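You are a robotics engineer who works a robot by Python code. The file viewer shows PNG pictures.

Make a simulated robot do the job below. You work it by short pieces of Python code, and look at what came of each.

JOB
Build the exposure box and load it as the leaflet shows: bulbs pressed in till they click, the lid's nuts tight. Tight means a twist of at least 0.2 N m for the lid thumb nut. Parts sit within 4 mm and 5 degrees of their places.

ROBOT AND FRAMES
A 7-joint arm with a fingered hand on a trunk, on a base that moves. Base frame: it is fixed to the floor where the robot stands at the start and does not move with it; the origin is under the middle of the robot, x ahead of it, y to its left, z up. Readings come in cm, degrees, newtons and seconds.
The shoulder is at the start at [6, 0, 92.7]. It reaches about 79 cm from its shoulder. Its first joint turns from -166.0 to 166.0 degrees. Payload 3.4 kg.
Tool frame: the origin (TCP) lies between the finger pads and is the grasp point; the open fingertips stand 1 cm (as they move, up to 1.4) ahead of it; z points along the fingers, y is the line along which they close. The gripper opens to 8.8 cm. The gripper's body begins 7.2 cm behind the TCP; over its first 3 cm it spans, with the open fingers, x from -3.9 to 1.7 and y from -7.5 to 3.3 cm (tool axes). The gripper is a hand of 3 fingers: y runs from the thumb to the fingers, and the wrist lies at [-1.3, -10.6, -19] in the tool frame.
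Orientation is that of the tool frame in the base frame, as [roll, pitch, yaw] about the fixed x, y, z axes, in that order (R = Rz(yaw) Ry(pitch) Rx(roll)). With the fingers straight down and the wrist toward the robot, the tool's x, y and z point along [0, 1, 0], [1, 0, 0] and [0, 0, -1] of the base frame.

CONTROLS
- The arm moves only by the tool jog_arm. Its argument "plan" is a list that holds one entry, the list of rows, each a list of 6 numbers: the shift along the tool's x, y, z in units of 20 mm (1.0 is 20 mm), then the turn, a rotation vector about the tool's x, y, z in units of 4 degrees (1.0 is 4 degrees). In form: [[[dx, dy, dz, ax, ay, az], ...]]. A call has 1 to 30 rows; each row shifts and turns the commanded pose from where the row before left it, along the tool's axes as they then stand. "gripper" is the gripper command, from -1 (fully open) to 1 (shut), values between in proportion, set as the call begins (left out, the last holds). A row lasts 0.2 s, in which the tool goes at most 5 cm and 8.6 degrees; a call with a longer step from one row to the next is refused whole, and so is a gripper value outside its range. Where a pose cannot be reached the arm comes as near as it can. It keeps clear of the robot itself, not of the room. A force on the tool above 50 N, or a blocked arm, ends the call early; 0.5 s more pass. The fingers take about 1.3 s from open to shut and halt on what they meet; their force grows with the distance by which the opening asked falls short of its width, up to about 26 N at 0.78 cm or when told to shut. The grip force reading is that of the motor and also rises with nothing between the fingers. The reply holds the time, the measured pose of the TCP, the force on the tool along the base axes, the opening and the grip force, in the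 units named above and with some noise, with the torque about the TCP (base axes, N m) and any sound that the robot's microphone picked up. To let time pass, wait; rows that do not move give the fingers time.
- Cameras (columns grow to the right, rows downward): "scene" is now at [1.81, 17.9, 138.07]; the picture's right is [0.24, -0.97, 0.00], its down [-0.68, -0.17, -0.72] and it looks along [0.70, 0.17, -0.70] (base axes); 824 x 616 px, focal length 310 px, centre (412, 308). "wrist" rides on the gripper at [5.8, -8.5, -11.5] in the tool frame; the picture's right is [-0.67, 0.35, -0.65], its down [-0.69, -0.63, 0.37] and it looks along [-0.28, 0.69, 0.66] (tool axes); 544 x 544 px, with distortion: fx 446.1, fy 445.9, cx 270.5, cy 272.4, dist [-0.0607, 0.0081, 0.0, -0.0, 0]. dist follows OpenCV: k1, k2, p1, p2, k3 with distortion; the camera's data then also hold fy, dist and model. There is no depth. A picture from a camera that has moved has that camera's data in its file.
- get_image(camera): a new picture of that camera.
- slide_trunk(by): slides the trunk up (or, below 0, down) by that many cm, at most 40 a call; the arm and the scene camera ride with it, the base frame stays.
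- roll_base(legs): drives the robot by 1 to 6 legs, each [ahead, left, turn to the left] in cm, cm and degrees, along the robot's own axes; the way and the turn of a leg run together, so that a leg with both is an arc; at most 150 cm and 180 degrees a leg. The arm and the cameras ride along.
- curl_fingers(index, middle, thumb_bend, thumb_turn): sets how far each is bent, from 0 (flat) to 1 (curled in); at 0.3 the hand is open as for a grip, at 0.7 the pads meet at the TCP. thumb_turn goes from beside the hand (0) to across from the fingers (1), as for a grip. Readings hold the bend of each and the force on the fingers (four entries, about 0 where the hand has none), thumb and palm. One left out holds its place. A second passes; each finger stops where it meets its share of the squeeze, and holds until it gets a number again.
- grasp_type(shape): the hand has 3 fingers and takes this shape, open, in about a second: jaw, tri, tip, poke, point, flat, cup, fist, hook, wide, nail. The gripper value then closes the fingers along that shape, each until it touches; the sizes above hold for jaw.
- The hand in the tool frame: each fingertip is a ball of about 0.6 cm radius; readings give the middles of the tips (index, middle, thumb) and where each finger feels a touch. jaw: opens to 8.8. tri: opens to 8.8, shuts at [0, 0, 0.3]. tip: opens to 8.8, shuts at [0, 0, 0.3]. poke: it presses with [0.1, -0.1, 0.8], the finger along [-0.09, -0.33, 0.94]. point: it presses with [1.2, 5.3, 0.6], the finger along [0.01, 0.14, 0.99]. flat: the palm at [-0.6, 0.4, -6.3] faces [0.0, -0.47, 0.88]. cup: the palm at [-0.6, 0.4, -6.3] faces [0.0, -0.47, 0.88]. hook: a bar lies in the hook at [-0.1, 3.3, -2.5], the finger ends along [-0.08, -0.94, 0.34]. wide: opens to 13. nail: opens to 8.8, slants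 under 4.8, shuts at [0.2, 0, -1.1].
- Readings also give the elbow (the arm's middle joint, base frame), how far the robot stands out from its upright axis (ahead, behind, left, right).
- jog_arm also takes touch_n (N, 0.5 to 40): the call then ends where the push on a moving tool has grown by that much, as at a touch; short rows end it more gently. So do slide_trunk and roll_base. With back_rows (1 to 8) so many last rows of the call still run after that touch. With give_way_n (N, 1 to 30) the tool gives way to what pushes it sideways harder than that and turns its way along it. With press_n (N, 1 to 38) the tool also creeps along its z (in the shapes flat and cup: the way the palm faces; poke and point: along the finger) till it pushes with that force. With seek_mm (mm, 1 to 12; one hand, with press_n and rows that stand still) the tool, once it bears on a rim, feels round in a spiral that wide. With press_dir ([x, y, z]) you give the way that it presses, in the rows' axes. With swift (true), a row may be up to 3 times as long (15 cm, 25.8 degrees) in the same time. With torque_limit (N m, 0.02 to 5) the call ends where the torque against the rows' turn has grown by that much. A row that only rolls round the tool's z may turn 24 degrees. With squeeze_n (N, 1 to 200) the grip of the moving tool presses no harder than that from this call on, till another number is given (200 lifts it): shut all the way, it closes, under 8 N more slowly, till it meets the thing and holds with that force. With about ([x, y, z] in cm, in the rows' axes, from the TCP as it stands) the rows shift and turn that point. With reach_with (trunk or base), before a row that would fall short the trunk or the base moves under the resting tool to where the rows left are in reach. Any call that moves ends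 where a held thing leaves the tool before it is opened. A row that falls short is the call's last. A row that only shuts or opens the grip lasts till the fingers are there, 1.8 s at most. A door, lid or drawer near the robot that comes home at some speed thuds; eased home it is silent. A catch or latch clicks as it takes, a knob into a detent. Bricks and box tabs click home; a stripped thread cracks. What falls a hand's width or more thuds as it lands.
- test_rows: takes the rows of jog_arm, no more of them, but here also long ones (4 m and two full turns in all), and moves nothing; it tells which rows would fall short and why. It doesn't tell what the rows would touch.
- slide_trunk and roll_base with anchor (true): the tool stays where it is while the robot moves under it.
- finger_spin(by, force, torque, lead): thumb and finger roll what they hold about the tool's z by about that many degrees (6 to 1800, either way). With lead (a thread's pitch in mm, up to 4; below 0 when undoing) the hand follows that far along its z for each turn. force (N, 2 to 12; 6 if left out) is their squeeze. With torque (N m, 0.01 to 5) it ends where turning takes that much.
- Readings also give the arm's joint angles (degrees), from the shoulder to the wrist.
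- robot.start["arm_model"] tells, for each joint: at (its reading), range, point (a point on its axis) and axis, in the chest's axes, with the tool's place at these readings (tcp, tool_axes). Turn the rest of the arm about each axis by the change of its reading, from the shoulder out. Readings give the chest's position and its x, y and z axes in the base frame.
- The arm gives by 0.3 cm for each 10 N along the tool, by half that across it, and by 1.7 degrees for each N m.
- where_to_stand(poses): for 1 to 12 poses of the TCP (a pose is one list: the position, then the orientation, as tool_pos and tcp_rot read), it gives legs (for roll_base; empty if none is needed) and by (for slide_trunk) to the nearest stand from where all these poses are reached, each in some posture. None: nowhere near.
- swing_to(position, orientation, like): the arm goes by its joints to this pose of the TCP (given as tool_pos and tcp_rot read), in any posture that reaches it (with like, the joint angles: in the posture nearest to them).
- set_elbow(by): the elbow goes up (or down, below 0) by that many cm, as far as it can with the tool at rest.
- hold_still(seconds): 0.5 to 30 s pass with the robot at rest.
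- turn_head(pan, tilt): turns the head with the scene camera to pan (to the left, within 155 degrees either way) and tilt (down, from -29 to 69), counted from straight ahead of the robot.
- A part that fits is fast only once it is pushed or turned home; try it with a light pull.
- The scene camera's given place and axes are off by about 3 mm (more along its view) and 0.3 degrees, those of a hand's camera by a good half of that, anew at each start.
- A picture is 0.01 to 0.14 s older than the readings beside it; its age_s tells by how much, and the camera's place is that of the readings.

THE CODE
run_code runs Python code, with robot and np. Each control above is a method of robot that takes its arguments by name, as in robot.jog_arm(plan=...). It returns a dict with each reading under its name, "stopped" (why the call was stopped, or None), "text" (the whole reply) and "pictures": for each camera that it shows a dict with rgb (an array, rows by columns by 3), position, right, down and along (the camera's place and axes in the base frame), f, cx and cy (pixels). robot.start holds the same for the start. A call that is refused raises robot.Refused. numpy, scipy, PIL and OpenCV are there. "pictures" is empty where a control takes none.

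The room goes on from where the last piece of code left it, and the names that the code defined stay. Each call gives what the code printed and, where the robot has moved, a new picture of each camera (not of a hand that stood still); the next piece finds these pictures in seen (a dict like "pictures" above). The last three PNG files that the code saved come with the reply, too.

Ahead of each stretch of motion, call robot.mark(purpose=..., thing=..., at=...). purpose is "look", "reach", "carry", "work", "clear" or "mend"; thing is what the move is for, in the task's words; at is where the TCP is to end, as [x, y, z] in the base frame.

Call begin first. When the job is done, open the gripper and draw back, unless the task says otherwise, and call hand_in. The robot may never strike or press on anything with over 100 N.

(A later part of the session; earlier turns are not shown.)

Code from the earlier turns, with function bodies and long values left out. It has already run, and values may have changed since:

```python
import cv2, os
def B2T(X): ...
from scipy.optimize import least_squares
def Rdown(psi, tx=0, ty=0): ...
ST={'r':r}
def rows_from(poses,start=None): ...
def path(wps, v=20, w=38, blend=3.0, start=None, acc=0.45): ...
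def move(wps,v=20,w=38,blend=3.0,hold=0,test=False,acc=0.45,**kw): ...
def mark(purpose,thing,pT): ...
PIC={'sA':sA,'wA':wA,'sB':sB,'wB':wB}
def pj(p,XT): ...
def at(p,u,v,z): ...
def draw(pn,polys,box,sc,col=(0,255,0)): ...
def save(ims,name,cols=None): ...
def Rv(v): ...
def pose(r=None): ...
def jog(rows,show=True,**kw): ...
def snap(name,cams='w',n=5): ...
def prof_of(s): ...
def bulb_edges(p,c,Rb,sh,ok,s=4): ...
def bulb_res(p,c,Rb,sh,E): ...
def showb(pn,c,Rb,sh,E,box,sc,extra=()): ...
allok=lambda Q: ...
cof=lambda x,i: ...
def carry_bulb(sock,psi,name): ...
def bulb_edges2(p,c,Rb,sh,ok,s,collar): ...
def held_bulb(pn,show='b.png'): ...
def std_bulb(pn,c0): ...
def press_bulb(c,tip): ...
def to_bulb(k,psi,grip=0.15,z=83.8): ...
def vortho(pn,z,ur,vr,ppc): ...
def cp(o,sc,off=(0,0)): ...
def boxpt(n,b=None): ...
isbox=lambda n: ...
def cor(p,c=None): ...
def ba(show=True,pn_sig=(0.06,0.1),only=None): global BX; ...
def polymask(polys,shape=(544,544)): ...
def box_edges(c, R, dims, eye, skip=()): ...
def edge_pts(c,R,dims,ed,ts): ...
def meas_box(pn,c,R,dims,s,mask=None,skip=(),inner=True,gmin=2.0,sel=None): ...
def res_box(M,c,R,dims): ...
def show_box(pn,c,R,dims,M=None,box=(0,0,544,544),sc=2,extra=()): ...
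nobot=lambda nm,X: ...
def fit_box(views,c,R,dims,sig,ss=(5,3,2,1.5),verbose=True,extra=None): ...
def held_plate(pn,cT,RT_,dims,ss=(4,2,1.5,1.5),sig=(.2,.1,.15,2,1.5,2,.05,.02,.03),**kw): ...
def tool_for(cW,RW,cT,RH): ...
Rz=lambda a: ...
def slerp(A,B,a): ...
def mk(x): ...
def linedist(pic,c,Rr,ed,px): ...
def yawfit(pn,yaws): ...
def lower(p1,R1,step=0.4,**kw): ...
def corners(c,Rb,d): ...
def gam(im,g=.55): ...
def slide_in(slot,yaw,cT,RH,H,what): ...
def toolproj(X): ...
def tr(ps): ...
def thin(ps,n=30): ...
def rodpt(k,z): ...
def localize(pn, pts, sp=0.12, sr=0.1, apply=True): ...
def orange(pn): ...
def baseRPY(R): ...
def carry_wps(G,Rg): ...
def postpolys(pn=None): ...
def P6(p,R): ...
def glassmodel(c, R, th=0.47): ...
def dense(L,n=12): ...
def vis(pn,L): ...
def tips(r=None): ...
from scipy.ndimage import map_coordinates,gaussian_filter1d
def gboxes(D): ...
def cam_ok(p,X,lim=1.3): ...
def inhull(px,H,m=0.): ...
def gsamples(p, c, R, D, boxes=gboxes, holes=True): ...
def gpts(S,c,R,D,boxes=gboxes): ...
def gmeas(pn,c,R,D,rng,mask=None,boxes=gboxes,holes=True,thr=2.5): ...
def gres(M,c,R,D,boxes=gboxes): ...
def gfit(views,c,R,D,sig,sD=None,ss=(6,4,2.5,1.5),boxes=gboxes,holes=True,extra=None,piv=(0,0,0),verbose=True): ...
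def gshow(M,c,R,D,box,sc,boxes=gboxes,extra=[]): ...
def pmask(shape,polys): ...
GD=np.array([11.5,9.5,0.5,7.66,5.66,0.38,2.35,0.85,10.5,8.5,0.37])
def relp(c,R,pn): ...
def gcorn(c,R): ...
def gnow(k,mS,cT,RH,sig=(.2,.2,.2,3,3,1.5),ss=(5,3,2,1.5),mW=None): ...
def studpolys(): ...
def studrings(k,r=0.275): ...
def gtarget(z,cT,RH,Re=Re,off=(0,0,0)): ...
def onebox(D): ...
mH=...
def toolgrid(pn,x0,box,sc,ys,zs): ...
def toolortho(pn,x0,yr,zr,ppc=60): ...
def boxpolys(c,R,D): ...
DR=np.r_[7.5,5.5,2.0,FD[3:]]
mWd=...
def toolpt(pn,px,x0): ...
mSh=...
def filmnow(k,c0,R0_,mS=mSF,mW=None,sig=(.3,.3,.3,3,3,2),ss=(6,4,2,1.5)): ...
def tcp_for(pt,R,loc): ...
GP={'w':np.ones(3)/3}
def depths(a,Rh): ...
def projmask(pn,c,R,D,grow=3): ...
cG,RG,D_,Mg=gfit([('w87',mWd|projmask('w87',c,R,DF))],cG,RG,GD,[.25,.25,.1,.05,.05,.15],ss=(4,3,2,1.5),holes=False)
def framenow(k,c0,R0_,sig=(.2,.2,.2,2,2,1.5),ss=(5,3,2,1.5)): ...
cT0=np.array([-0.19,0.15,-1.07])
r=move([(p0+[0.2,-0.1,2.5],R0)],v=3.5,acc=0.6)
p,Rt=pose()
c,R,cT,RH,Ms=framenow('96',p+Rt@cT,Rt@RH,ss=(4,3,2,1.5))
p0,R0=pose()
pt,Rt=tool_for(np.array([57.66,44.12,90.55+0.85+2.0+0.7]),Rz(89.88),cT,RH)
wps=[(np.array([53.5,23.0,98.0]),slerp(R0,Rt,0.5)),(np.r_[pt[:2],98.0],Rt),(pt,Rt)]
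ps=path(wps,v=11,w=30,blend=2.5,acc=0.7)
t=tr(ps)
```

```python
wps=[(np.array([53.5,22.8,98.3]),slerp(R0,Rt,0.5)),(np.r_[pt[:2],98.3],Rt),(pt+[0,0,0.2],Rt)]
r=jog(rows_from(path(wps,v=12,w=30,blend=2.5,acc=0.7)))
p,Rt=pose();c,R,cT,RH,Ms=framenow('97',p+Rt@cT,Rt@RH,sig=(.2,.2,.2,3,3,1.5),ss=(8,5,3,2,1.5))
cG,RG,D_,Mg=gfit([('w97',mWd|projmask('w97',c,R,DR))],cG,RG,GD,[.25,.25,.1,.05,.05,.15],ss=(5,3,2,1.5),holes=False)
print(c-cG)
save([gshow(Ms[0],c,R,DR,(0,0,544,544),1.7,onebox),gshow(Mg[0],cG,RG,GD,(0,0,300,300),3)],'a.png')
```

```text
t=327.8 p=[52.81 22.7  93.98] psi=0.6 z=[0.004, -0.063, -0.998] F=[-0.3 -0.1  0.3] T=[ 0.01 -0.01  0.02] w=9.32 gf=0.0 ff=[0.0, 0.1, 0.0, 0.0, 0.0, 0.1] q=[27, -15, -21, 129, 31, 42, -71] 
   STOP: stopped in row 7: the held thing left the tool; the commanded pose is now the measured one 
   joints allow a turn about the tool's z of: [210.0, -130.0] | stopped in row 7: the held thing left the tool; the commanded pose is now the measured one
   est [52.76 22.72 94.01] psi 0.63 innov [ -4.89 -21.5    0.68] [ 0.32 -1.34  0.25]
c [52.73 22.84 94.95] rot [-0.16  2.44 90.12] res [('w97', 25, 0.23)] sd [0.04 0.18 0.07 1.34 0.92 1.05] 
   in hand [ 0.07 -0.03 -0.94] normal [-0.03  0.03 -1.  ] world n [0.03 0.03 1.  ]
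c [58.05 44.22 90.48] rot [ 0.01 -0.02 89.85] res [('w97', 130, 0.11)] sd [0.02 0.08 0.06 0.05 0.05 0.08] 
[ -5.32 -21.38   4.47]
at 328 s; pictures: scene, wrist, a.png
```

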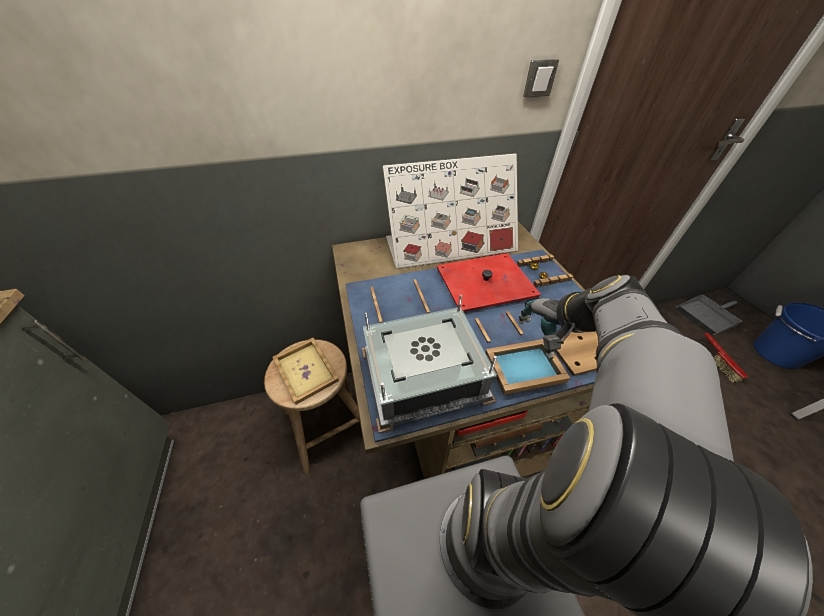

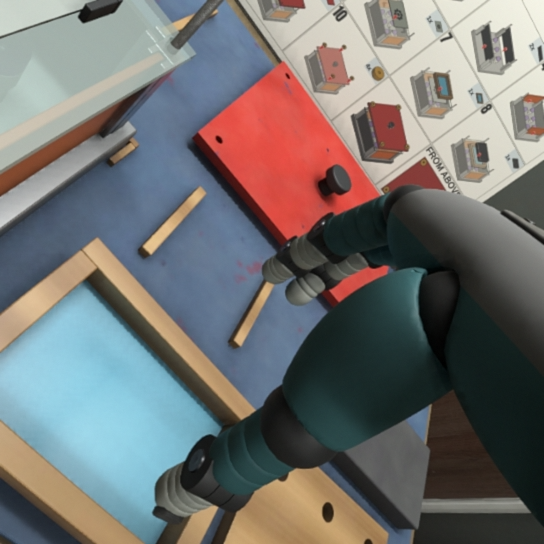

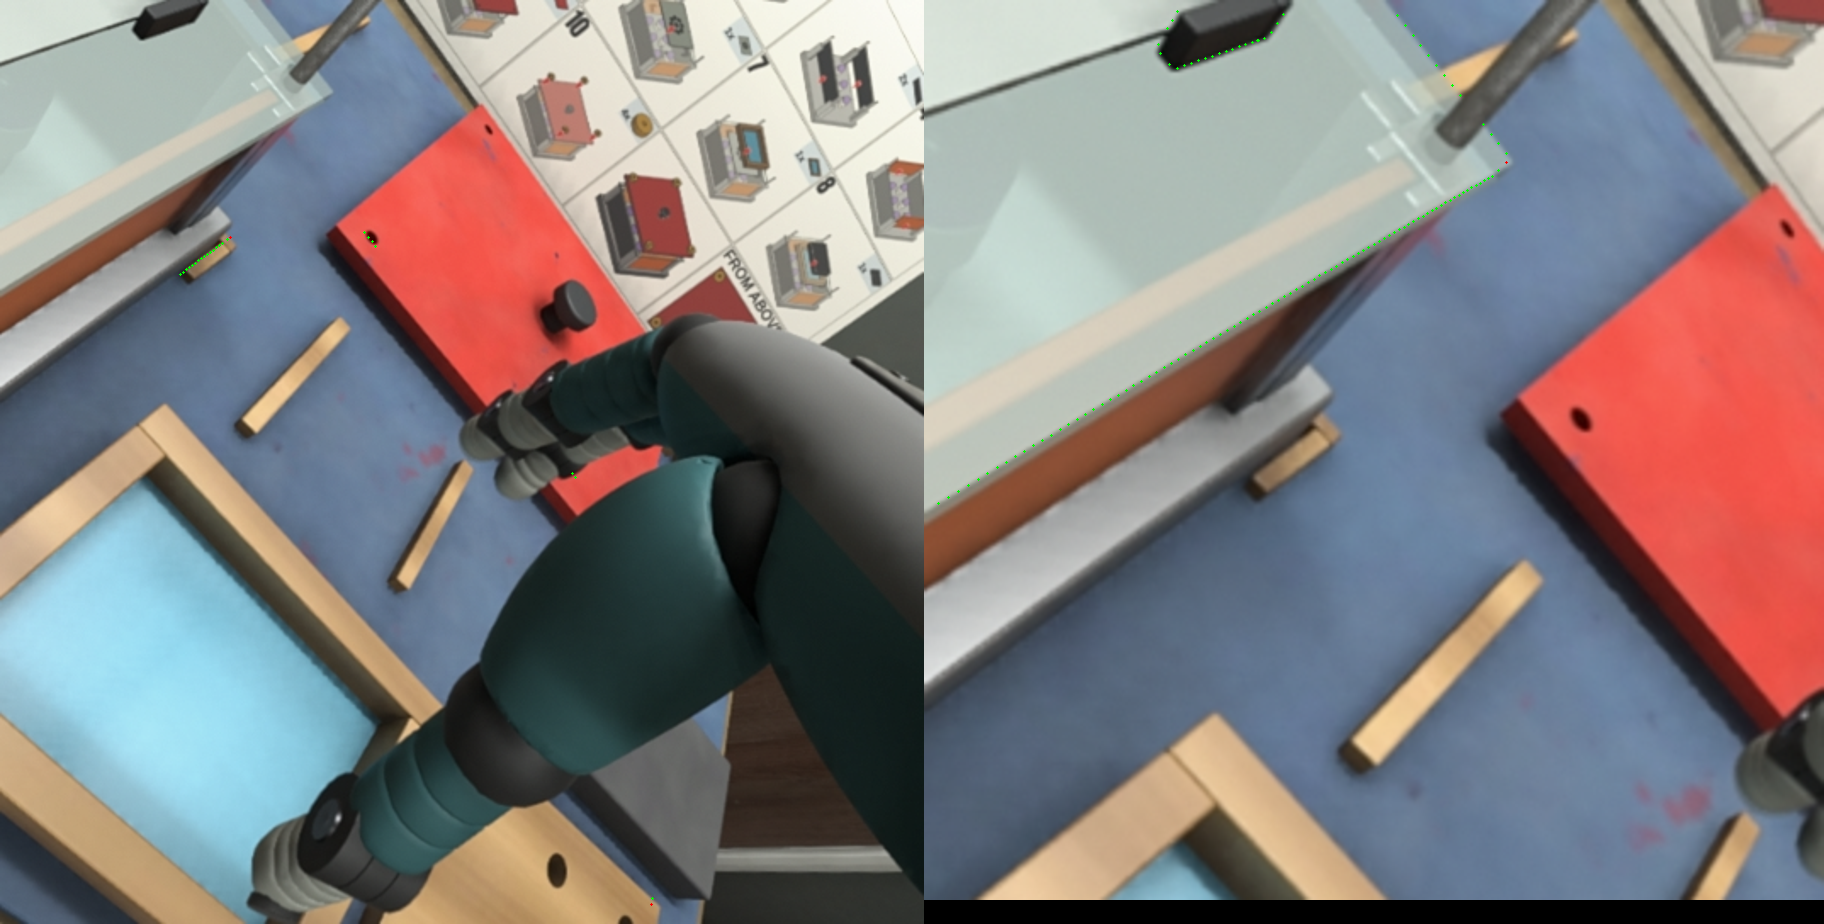

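```python
print(ST['r']['text'])
snap('98','ws',3)
GP['w']=np.array([1.0,0,-0.6])
mS98=pmask((616,824),[[(515,290),(640,270),(700,400),(560,356),(540,352),(520,325)],[(470,340),(497,350),(497,400),(470,400)]])
p=cor(PIC['w98']);X=at(p,98,238,83.7);print(X)
cR,RR,D_,Ms=gfit([('w98',mH|mSh),('s98',mS98)],X-[5.5,7.5,0],Rz(90),DR,[.3,.3,.3,2,2,3],ss=(10,7,5,3,2,1.5),boxes=onebox,holes=False);GP['w']=None
print(RR[:,2])
save([gshow(Ms[0],cR,RR,DR,(0,144,400,544),2.2,onebox),gshow(Ms[1],cR,RR,DR,(480,325,590,415),9,onebox)],'a.png')
```

```text
time: 327.8
tool_pos: [45.07, 35.67, 93.98]
tcp_rot: [179.8, 3.6, 105.7]
contact_force: [-0.3, -0.2, 0.3]
ft_torque: [0.01, -0.01, 0.02]
grip_width: 9.32
gripper_force: 0.0
shape: wide
bend: [0.28, 0.29, 0.14, 0.98]
finger forces: [0.0, 0.1, 0.0, 0.0, 0.0, 0.1]
fingertips: [[0.49, 5.22, 0.1], [-0.89, 5.1, 0.3], [0.02, -5.5, -0.11]]
joint angles: [27.0, -14.8, -21.4, 128.9, 31.2, 41.7, -70.6]
elbow: [9.25, 47.98, 122.95]
joints allow a turn about the tool's z of: [210.0, -130.0]
trunk travel left (down, up): [-44.3, 14.7]
robot x, y, heading: [7.09, 47.1, 14.7]
stands out: [39.8, 26.7, 28.0, 27.4]
chest position: [7.36, 47.04, 97.02]
chest axes: [[0.967, 0.2549, 0.0006], [-0.2549, 0.967, -0.0001], [-0.0006, -0.0001, 1.0]]
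head pan, tilt: [-15.0, 46.0]
stopped in row 7: the held thing left the tool; the commanded pose is now the measured one
[58.87 28.62 83.7 ]
c [53.31 21.56 83.66] rot [ 4.45  3.72 86.43] res [('w98', 152, 0.05), ('s98', 92, 0.71)] sd [0.01 0.01 0.05 0.51 0.47 0.25] 
[ 0.09 -0.01  1.  ]
at 331 s; pictures: a.png
```

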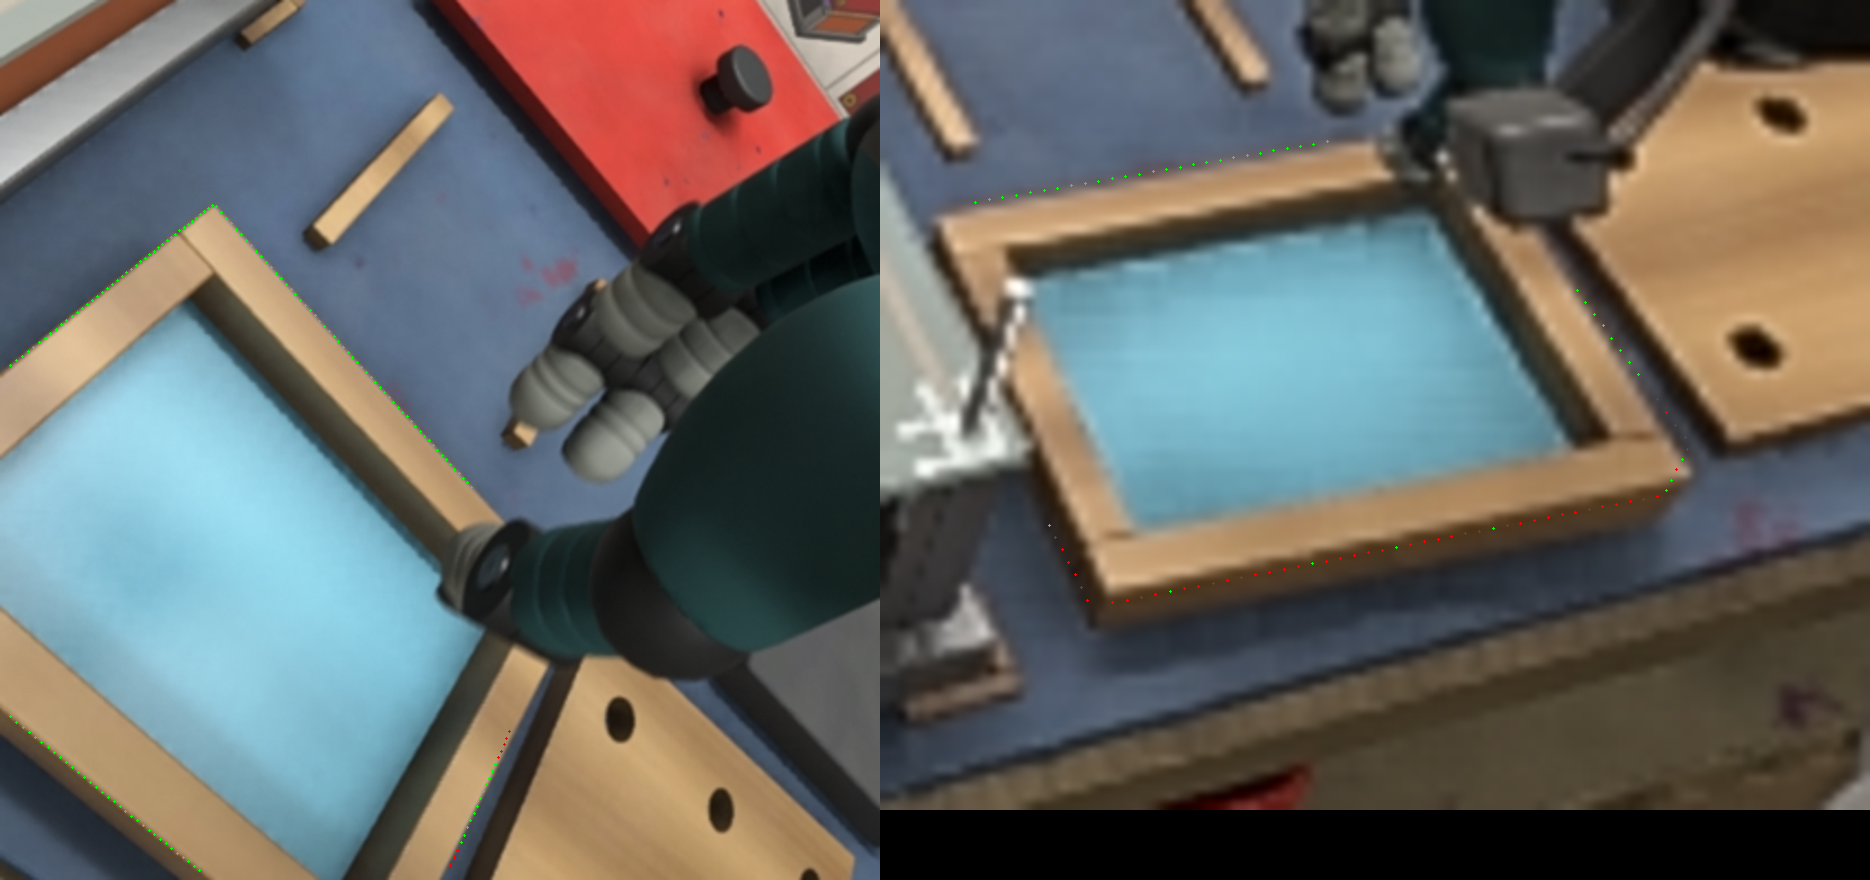

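```python
ps_=cor(PIC['s98'])
S=lambda x,y:(480+(x-880+.5)/9-.5,325+(y+.5)/9-.5)
for nm,px in [('BL',S(938,220)),('FL',S(1104,596)),('FR',S(1692,468)),('iBL',S(1003,248)),('iFL',S(1137,531)),('iFR',S(1603,438))]: print(nm,at(ps_,*px,83.7))
W=lambda x,y:((x+.5)/2.2-.5,144+(y+.5)/2.2-.5)
for nm,px in [('BL',W(214,205)),('iBL',W(213,272))]: print(nm,at(cor(PIC['w98']),*px,83.7))
def lfit(views,segs,c,R,sig,ss=(5,3,2,1.5),piv=(0,0,0),verbose=True,thr=2.0):
    # segs: list of (A,B,weights or None); local straight edges
    c0=np.array(c,float);R0=R.copy();sg=np.array(sig,float);x=np.zeros(6);piv=np.array(piv,float)
    def mk(x): Rn=R0@Rv(x[3:6]);return c0+R0@(x[:3]+piv)-Rn@piv,Rn
    rob=lambda e:np.sign(e)*1.2*np.sqrt(np.log1p((e/1.2)**2))
    def meas_(pn,mask,c,R,rng):
        p=cor(PIC[pn]);C=B2T(p['position']);XL=[];TL=[]
        for A,B,*k in segs:
            if k and k[0] is not None and pn[0] not in k[0]: continue
            A=np.array(A,float);B=np.array(B,float);L=np.linalg.norm(B-A);n=int(np.clip(L/np.linalg.norm(c+R@(A+B)/2-C)*p['f']/(3 if pn[0]=='w' else 1.5),2,120))
            s=(np.arange(n)+.5)/n;XL.append(A+s[:,None]*(B-A));TL.append(np.tile((B-A)/L,(n,1)))
        XL=np.concatenate(XL);TL=np.concatenate(TL);X=c+XL@R.T;ok=cam_ok(p,X);XL,TL,X=XL[ok],TL[ok],X[ok]
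        a=pj(p,X);t=pj(p,X+0.02*TL@R.T)-a;t/=np.linalg.norm(t,axis=1,keepdims=True);n=np.c_[-t[:,1],t[:,0]];H,W=p['rgb'].shape[:2]
        ok=(a[:,0]>3)&(a[:,0]<W-4)&(a[:,1]>3)&(a[:,1]<H-4)
        if mask is not None: ok&=~mask[a[:,1].clip(0,H-1).astype(int),a[:,0].clip(0,W-1).astype(int)].astype(bool)
        XL,a,n=XL[ok],a[ok],n[ok];ds=np.arange(-rng-1.5,rng+1.51,0.25);Q=a[:,None]+ds[None,:,None]*n[:,None]
        I=np.stack([map_coordinates(p['rgb'][...,k].astype(float),[Q[...,1],Q[...,0]],order=1,mode='nearest') for k in range(3)],-1)
        g=np.linalg.norm(gaussian_filter1d(I,2,axis=1,order=1,mode='nearest')*4,axis=2)/1.73*np.exp(-.5*(ds/rng)**2);g[:,np.abs(ds)>rng]=0
        k=g.argmax(1).clip(1,len(ds)-2);ii=np.arange(len(k));y0,y1,y2=g[ii,k-1],g[ii,k],g[ii,k+1];d=ds[k]+0.25*np.clip(0.5*(y0-y2)/(y0-2*y1+y2-1e-9),-1,1);ok=(y1>thr)&(np.abs(d)<rng-0.2)
        return dict(p=p,pn=pn,XL=XL[ok],n=n[ok],e=(a+d[:,None]*n)[ok])
    for s in ss:
        Ms=[meas_(pn,m,*mk(x),s if pn[0]=='w' else max(s*.5,1.0)) for pn,m in views]
        f=lambda z:np.r_[np.concatenate([rob(lres(M,*mk(z*sg))/(max(0.5,s/3)*(1 if M['pn'][0]=='w' else .6))) for M in Ms])/3,z]
        so=least_squares(f,x/sg);x=so.x*sg
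    c,R=mk(x);sd=np.sqrt(np.diag(np.linalg.inv(so.jac.T@so.jac)))*sg
    if verbose: print('c',c,'yaw %.2f'%np.degrees(np.arctan2(R[1,0],R[0,0])),'n',R[:,2].round(3).tolist(),'res',[(M['pn'],len(M['e']),round(float(np.median(abs(lres(M,c,R)))),2)) for M in Ms],'sd',sd)
    return c,R,Ms
def lres(M,c,R): return ((np.atleast_2d(pj(M['p'],c+M['XL']@R.T))-M['e'])*M['n']).sum(1) if len(M['XL']) else np.zeros(0)
def lshow(M,c,R,box,sc,extra=[]):
    im=draw(M['pn'],extra,box,sc,(255,255,0));a=(np.atleast_2d(pj(M['p'],c+M['XL']@R.T))+.5-box[:2])*sc-.5
    for x,e in zip(a,lres(M,c,R)): cv2.circle(im,tuple(x.round().astype(int).tolist()),1,(0,255,0) if abs(e)<0.7 else (255,0,0),-1)
    return im
def rect(a,b,z=0): P=[(a,b,z),(a,-b,z),(-a,-b,z),(-a,b,z)];return [(P[i],P[(i+1)%4]) for i in range(4)]
FSEG=rect(7.5,5.5)+rect(6.15,4.22)
c0=(at(ps_,*S(938,220),83.7)+at(ps_,*S(1692,468),83.7))/2
cR,RR,Ms=lfit([('w98',mH|mSh),('s98',mS98)],FSEG,c0,Rz(87),[.3,.3,.2,1.5,1.5,3],ss=(6,4,3,2,1.5))
save([lshow(Ms[0],cR,RR,(0,144,400,544),2.2),lshow(Ms[1],cR,RR,(480,325,590,415),9)],'a.png')
```

```text
BL [58.54 28.8  83.7 ]
FL [47.62 29.67 83.7 ]
FR [46.98 14.45 83.7 ]
iBL [57.29 27.57 83.7 ]
iFL [48.96 28.13 83.7 ]
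iFR [48.28 16.03 83.7 ]
BL [58.87 28.7  83.7 ]
iBL [57.47 27.56 83.7 ]
c [52.92 21.61 83.62] yaw 85.92 n [-0.016, 0.019, 1.0] res [('w98', 308, 0.16), ('s98', 177, 0.25)] sd [0.01 0.01 0.03 0.26 0.26 0.14]
at 331 s; pictures: a.png
```

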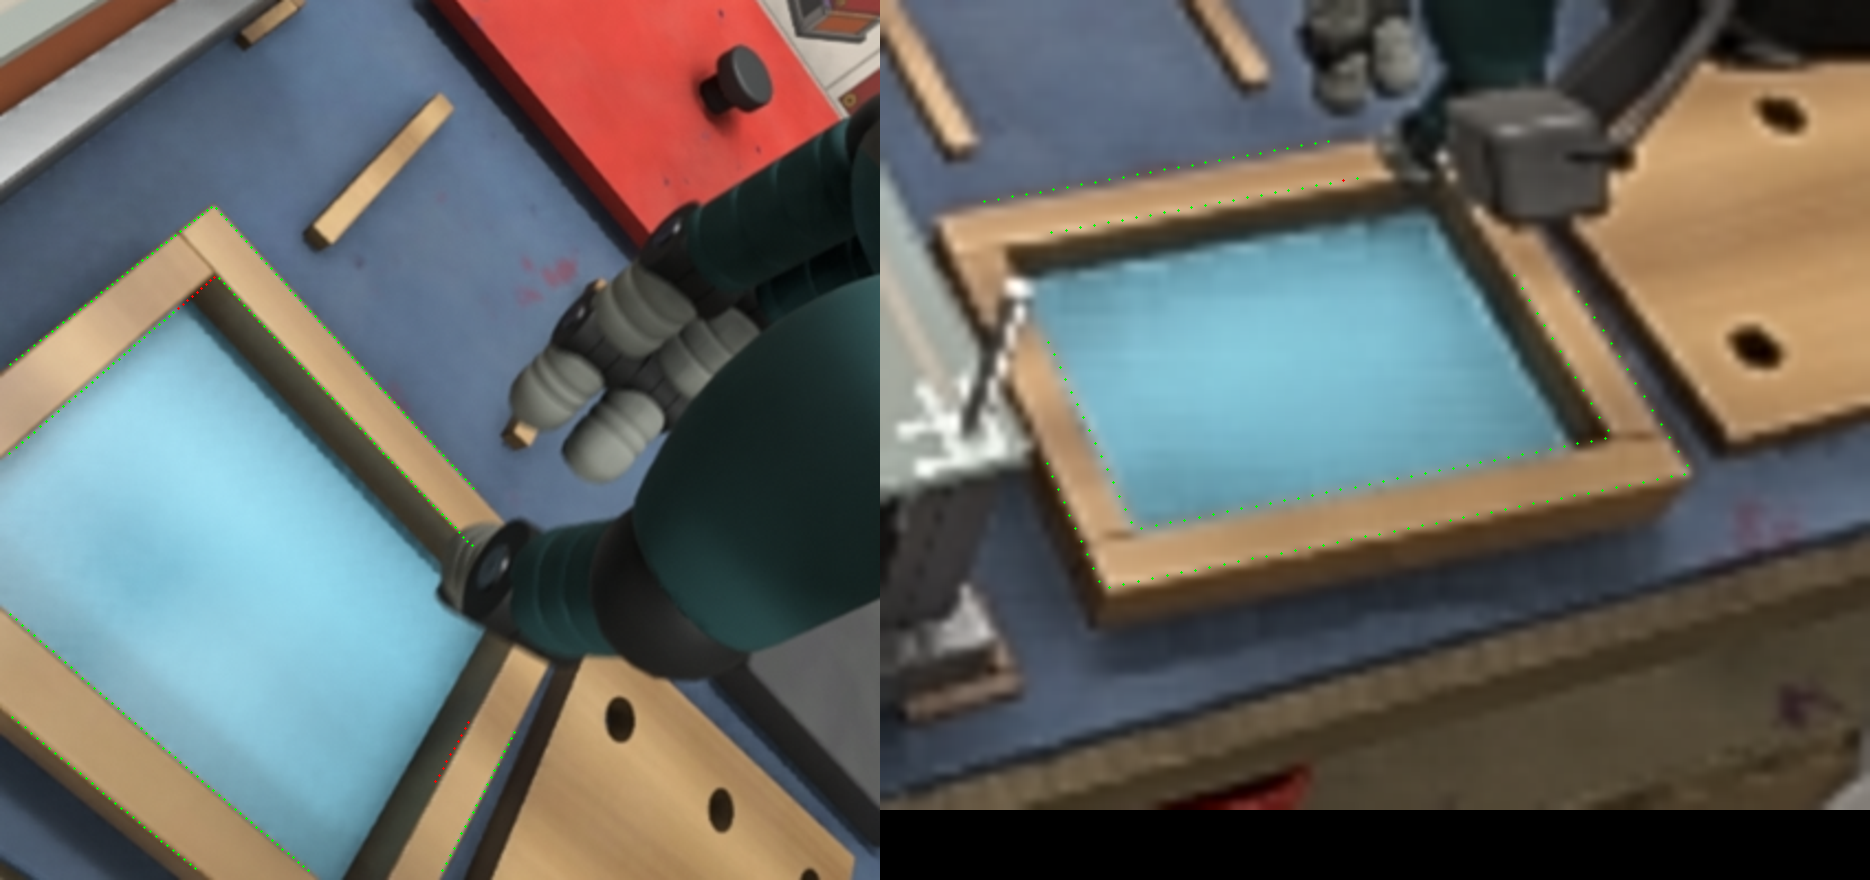

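```python
FSEG=rect(7.5,5.5)+rect(6.24,4.25)
cR[2]=83.66;RR=Rz(86.0)
Rr=Rdown(-4.0,6,0);pR=cR+Rz(-4)@np.array([4.875,0.1,0]);pR[2]=83.06
mark('mend','screen frame',pR)
ps=path([(pR+[0,0,4],Rr),(pR+[0,0,1.9],Rr)],v=14,blend=2);print(tr(ps+[(pR,Rr)]))
r=jog(rows_from(ps)+[[0.]*6],gripper=0.52);print(r['fingertips'])
snap('99','ws',2)
cR,RR,Ms=lfit([('w99',mH|mSh)],FSEG,cR,RR,[.2,.2,.1,.5,.5,1],ss=(6,4,3,2,1.5))
for t in tips(): print(RR.T@(t-cR))
save([lshow(Ms[0],cR,RR,(0,100,444,544),2.2)],'a.png')
```

```text
every row is in reach
t=333.0 p=[57.74 21.51 84.79] psi=-4.0 z=[-0.106, 0.004, -0.994] F=[0.4 0.1 0.1] T=[0.01 0.02 0.03] w=2.78 gf=0.2 ff=[0.0, 0.0, 0.0, 0.1, 0.0, 0.1] q=[25, 8, -19, 123, 44, 32, -74]  
   joints allow a turn about the tool's z of: [10.0, -170.0]
   est [57.78 21.43 84.85] psi -3.99 innov [-0.01  0.12 -0.2 ] [ 0.03 -0.16 -0.02]
[[0.45, 2.1, 0.31], [-0.88, 2.07, 0.41], [0.0, -2.17, 0.34]]
c [52.86 21.53 83.77] yaw 86.62 n [-0.007, -0.001, 1.0] res [('w99', 227, 0.14)] sd [0.01 0.02 0.03 0.36 0.22 0.15]
[ 0.62 -6.98  0.51]
[-0.71 -6.92  0.42]
[ 0.22 -2.73  0.96]
at 333 s; pictures: scene, wrist, a.png
```

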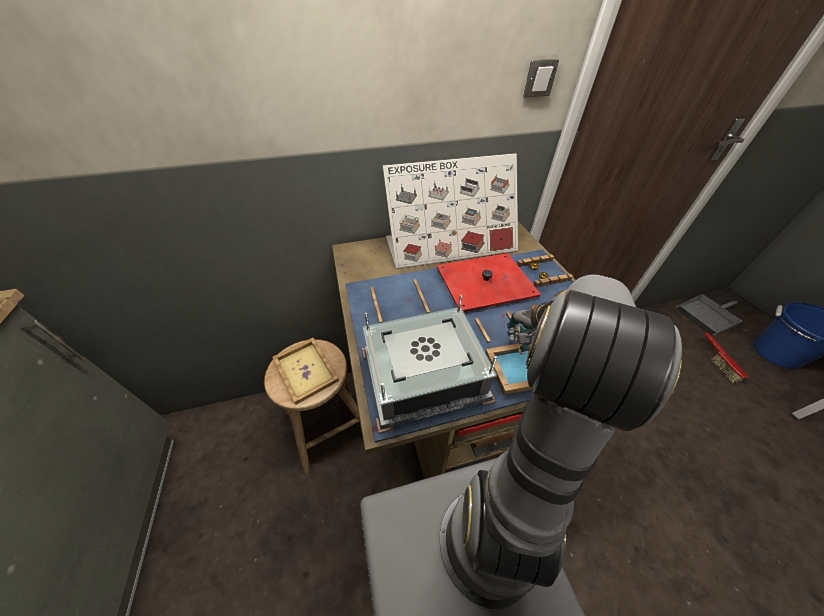

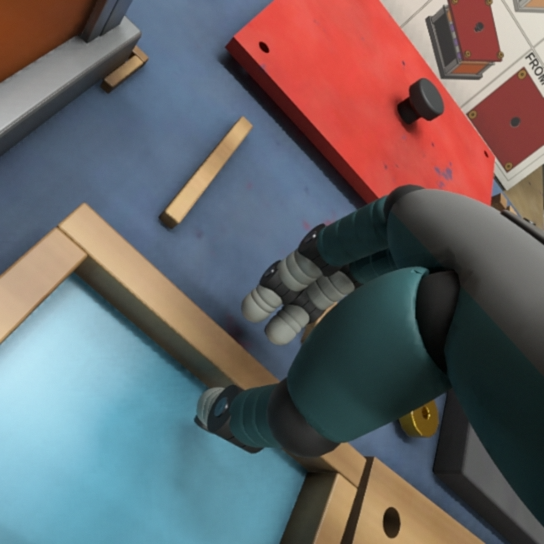

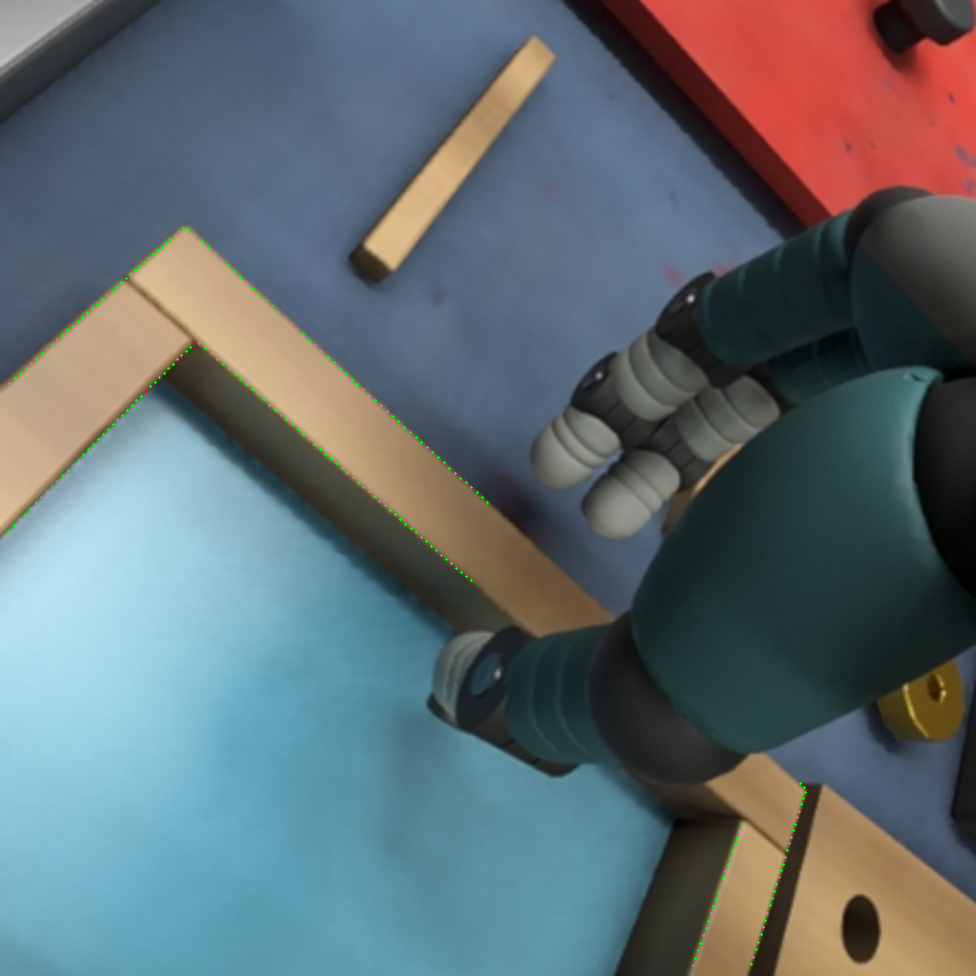

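```python
Rr=Rdown(-3.4,6,0);pR=cR+Rz(-3.4)@np.array([4.875,0.05,0]);pR[2]=cR[2]-0.6
r=move([(pR,Rr)],v=2.5,acc=0.3,touch_n=3)
def framenow(k,c0,R0_,mS=None,sig=(.2,.2,.2,3,3,2),ss=(6,4,3,2,1.5)):
    snap(k,'ws',2)
    c,R,Ms=lfit([('w'+k,mH|mSh)]+([('s'+k,mS)] if mS is not None else []),FSEG,c0,R0_,sig,ss=ss,piv=(0,-4.875,-0.9))
    cT,RH=relp(c,R,'w'+k);print('   in hand piv',cT+RH@np.array([0,-4.875,-0.9]),'normal',RH[:,2],'long',RH[:,0]);return c,R,cT,RH,Ms
if not r['stopped']:
    r=jog([[0.]*6]*4,gripper=1,squeeze_n=10);print(r['fingertips'])
    c,R,cT,RH,Ms=framenow('100',cR,RR)
    if r['finger forces'][4]>4:
        mark('carry','screen frame',(62.5,44.1,92.1))
        p0,R0=pose();r=move([(p0+[0,0,1.6],R0)],v=2.5,acc=0.4);print(r['fingertips'])
        p,Rt=pose();c,R,cT,RH,Ms=framenow('101',p+Rt@cT,Rt@RH,ss=(10,7,4,3,2,1.5))
    save([lshow(Ms[0],c,R,(0,100,444,544),2.2)],'a.png')
```

```text
t=334.5 p=[57.59 21.36 83.16] psi=-3.5 z=[-0.106, 0.003, -0.994] F=[-0.1 -0.1 -0.1] T=[0.04 0.01 0.03] w=2.78 gf=0.1 ff=[0.1, 0.1, 0.1, 0.0, 0.1, 0.1] q=[26, 10, -18, 124, 48, 31, -80]  
   joints allow a turn about the tool's z of: [20.0, -170.0]
   est [57.71 21.31 83.17] psi -3.42 innov [-0.05  0.06  0.02] [ 0.08 -0.18  0.06]
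t=336.2 p=[57.6  21.36 83.15] psi=-3.5 z=[-0.106, 0.003, -0.994] F=[-1.1  0.1 -0.2] T=[-0.02 -0.06 -0.01] w=0.78 gf=9.7 ff=[6.5, 2.9, 0.0, 0.1, 9.4, 0.0] q=[26, 10, -18, 124, 49, 31, -80]  
   mean force: [0.1, -0.18, -0.06] | touch: [[0.48, 0.61, 0.4], [-0.88, 0.57, 0.42], [-0.04, -0.72, 0.14]] | joints allow a turn about the tool's z of: [20.0, -170.0]
   est [57.7  21.32 83.17] psi -3.43 innov [-0.03  0.03 -0.  ] [ 0.02 -0.1   0.06]
[[0.52, 0.86, 0.41], [-0.97, 0.99, 0.32], [0.02, -1.22, 0.21]]
c [52.66 21.43 83.73] yaw 87.75 n [-0.016, -0.009, 1.0] res [('w100', 240, 0.13)] sd [0.01 0.02 0.02 0.47 0.19 0.11]
   in hand piv [-0.08 -0.12  0.29] normal [-0.01 -0.12 -0.99] long [ 1.   -0.02 -0.01]
t=337.7 p=[57.67 21.44 84.63] psi=-3.5 z=[-0.105, 0.003, -0.995] F=[ 0.8 -0.3 -0.7] T=[ 0.01 -0.03 -0.01] w=0.78 gf=9.8 ff=[6.5, 3.0, 0.1, 0.1, 9.4, 0.0] q=[25, 8, -19, 123, 44, 33, -75]  
   touch: [[0.5, 0.63, 0.38], [-0.91, 0.58, 0.4], [0.0, -0.83, 0.2]] | joints allow a turn about the tool's z of: [10.0, -170.0]
   est [57.68 21.34 84.76] psi -3.45 innov [-0.07  0.07 -0.07] [-0.04 -0.06  0.08]
[[0.52, 0.86, 0.41], [-0.97, 0.99, 0.32], [0.02, -1.22, 0.21]]
c [52.63 21.45 85.26] yaw 87.78 n [-0.026, -0.001, 1.0] res [('w101', 234, 0.14)] sd [0.01 0.02 0.02 0.51 0.19 0.12]
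   in hand piv [-0.09 -0.13  0.29] normal [-0.   -0.13 -0.99] long [ 1.   -0.02 -0.  ]
at 338 s; pictures: scene, wrist, a.png
```

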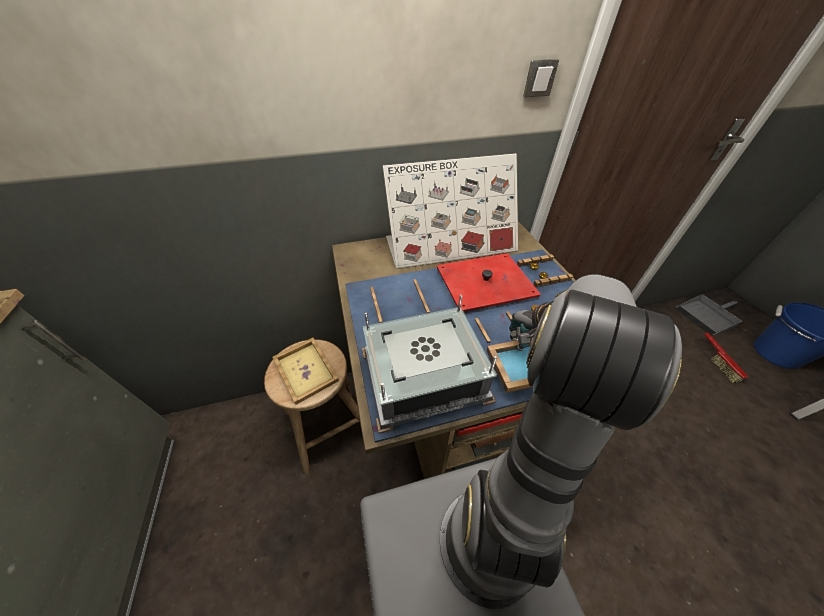

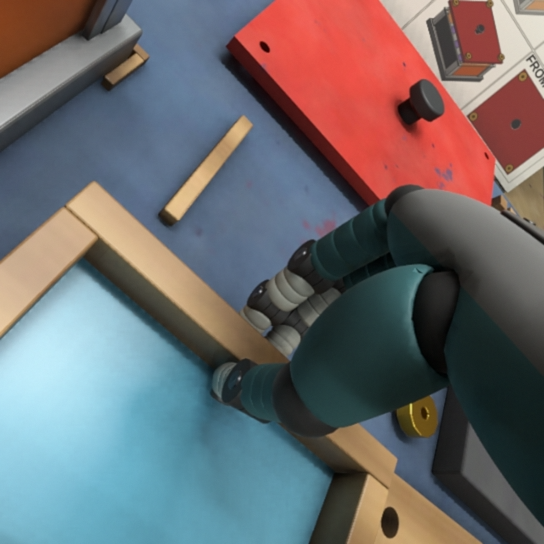

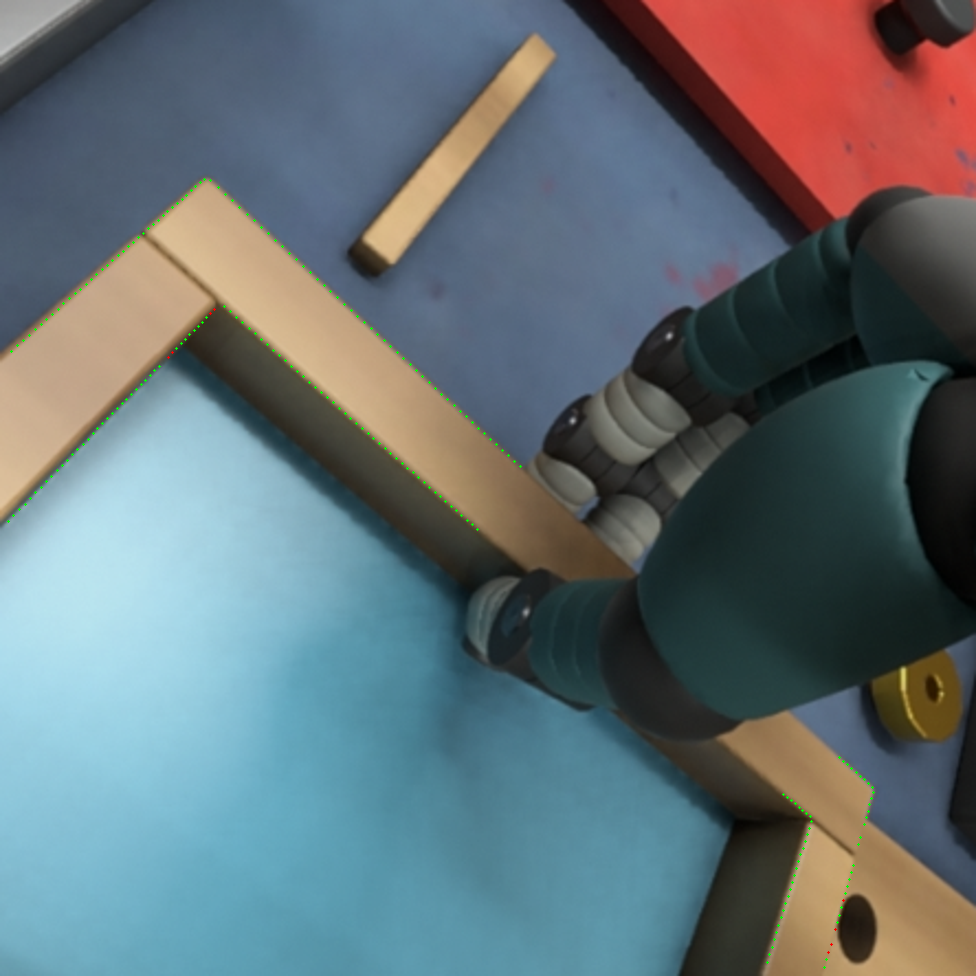

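```python
cG=np.array([57.66,44.12,90.55]);RG=Rz(89.88)
p0,R0=pose();pt,Rt=tool_for(np.r_[cG[:2],94.2],RG,cT,RH);print(pt)
wps=[(np.array([59.0,22.3,98.4]),slerp(R0,Rt,0.5)),(np.r_[pt[:2],98.4],Rt),(pt,Rt)]
ps=path(wps,v=16,w=30,blend=2.5,acc=0.6);t=tr(ps);print(t)
if t.startswith('every'):
    r=jog(rows_from(ps)+[[0.]*6])
    p,Rt=pose();c,R,cT,RH,Ms=framenow('102',p+Rt@cT,Rt@RH,ss=(8,5,3,2,1.5))
    cG2,RG2,D_,Mg=gfit([('w102',mH|mSh|projmask('w102',c,R,DR))],cG,RG,GD,[.25,.25,.1,.05,.05,.15],ss=(5,3,2,1.5),holes=False)
    print(c-cG2)
    save([lshow(Ms[0],c,R,(0,0,544,544),1.7),gshow(Mg[0],cG2,RG2,GD,(0,0,400,400),2.3)],'a.png')
```

```text
[62.7  44.2  93.57]
every row is in reach
t=341.6 p=[62.67 44.27 93.65] psi=-1.5 z=[-0.131, 0.002, -0.991] F=[-1.1  0.6 -1. ] T=[ 0.02 -0.07  0.01] w=0.85 gf=9.9 ff=[7.6, 2.7, 0.0, 0.1, 10.2, 0.1] q=[9, -9, 9, 123, 2, 37, 0]  
   touch: [[0.37, 0.63, 0.42], [-0.96, 0.54, 0.35], [0.02, -0.8, 0.19]] | joints allow a turn about the tool's z of: [140.0, -150.0]
   est [62.68 44.25 93.57] psi -1.46 innov [-0.04  0.09  0.  ] [-0.04  0.2   0.16]
c [57.57 44.4  94.12] yaw 87.59 n [-0.031, 0.03, 0.999] res [('w102', 232, 0.12)] sd [0.01 0.02 0.02 0.51 0.23 0.13]
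   in hand piv [-0.08 -0.18  0.22] normal [ 0.03 -0.16 -0.99] long [1.   0.02 0.02]
c [57.63 44.05 90.57] rot [-0.    0.   89.92] res [('w102', 82, 0.06)] sd [0.02 0.03 0.03 0.05 0.05 0.12] 
[-0.06  0.35  3.54]
at 342 s; pictures: scene, wrist, a.png
```

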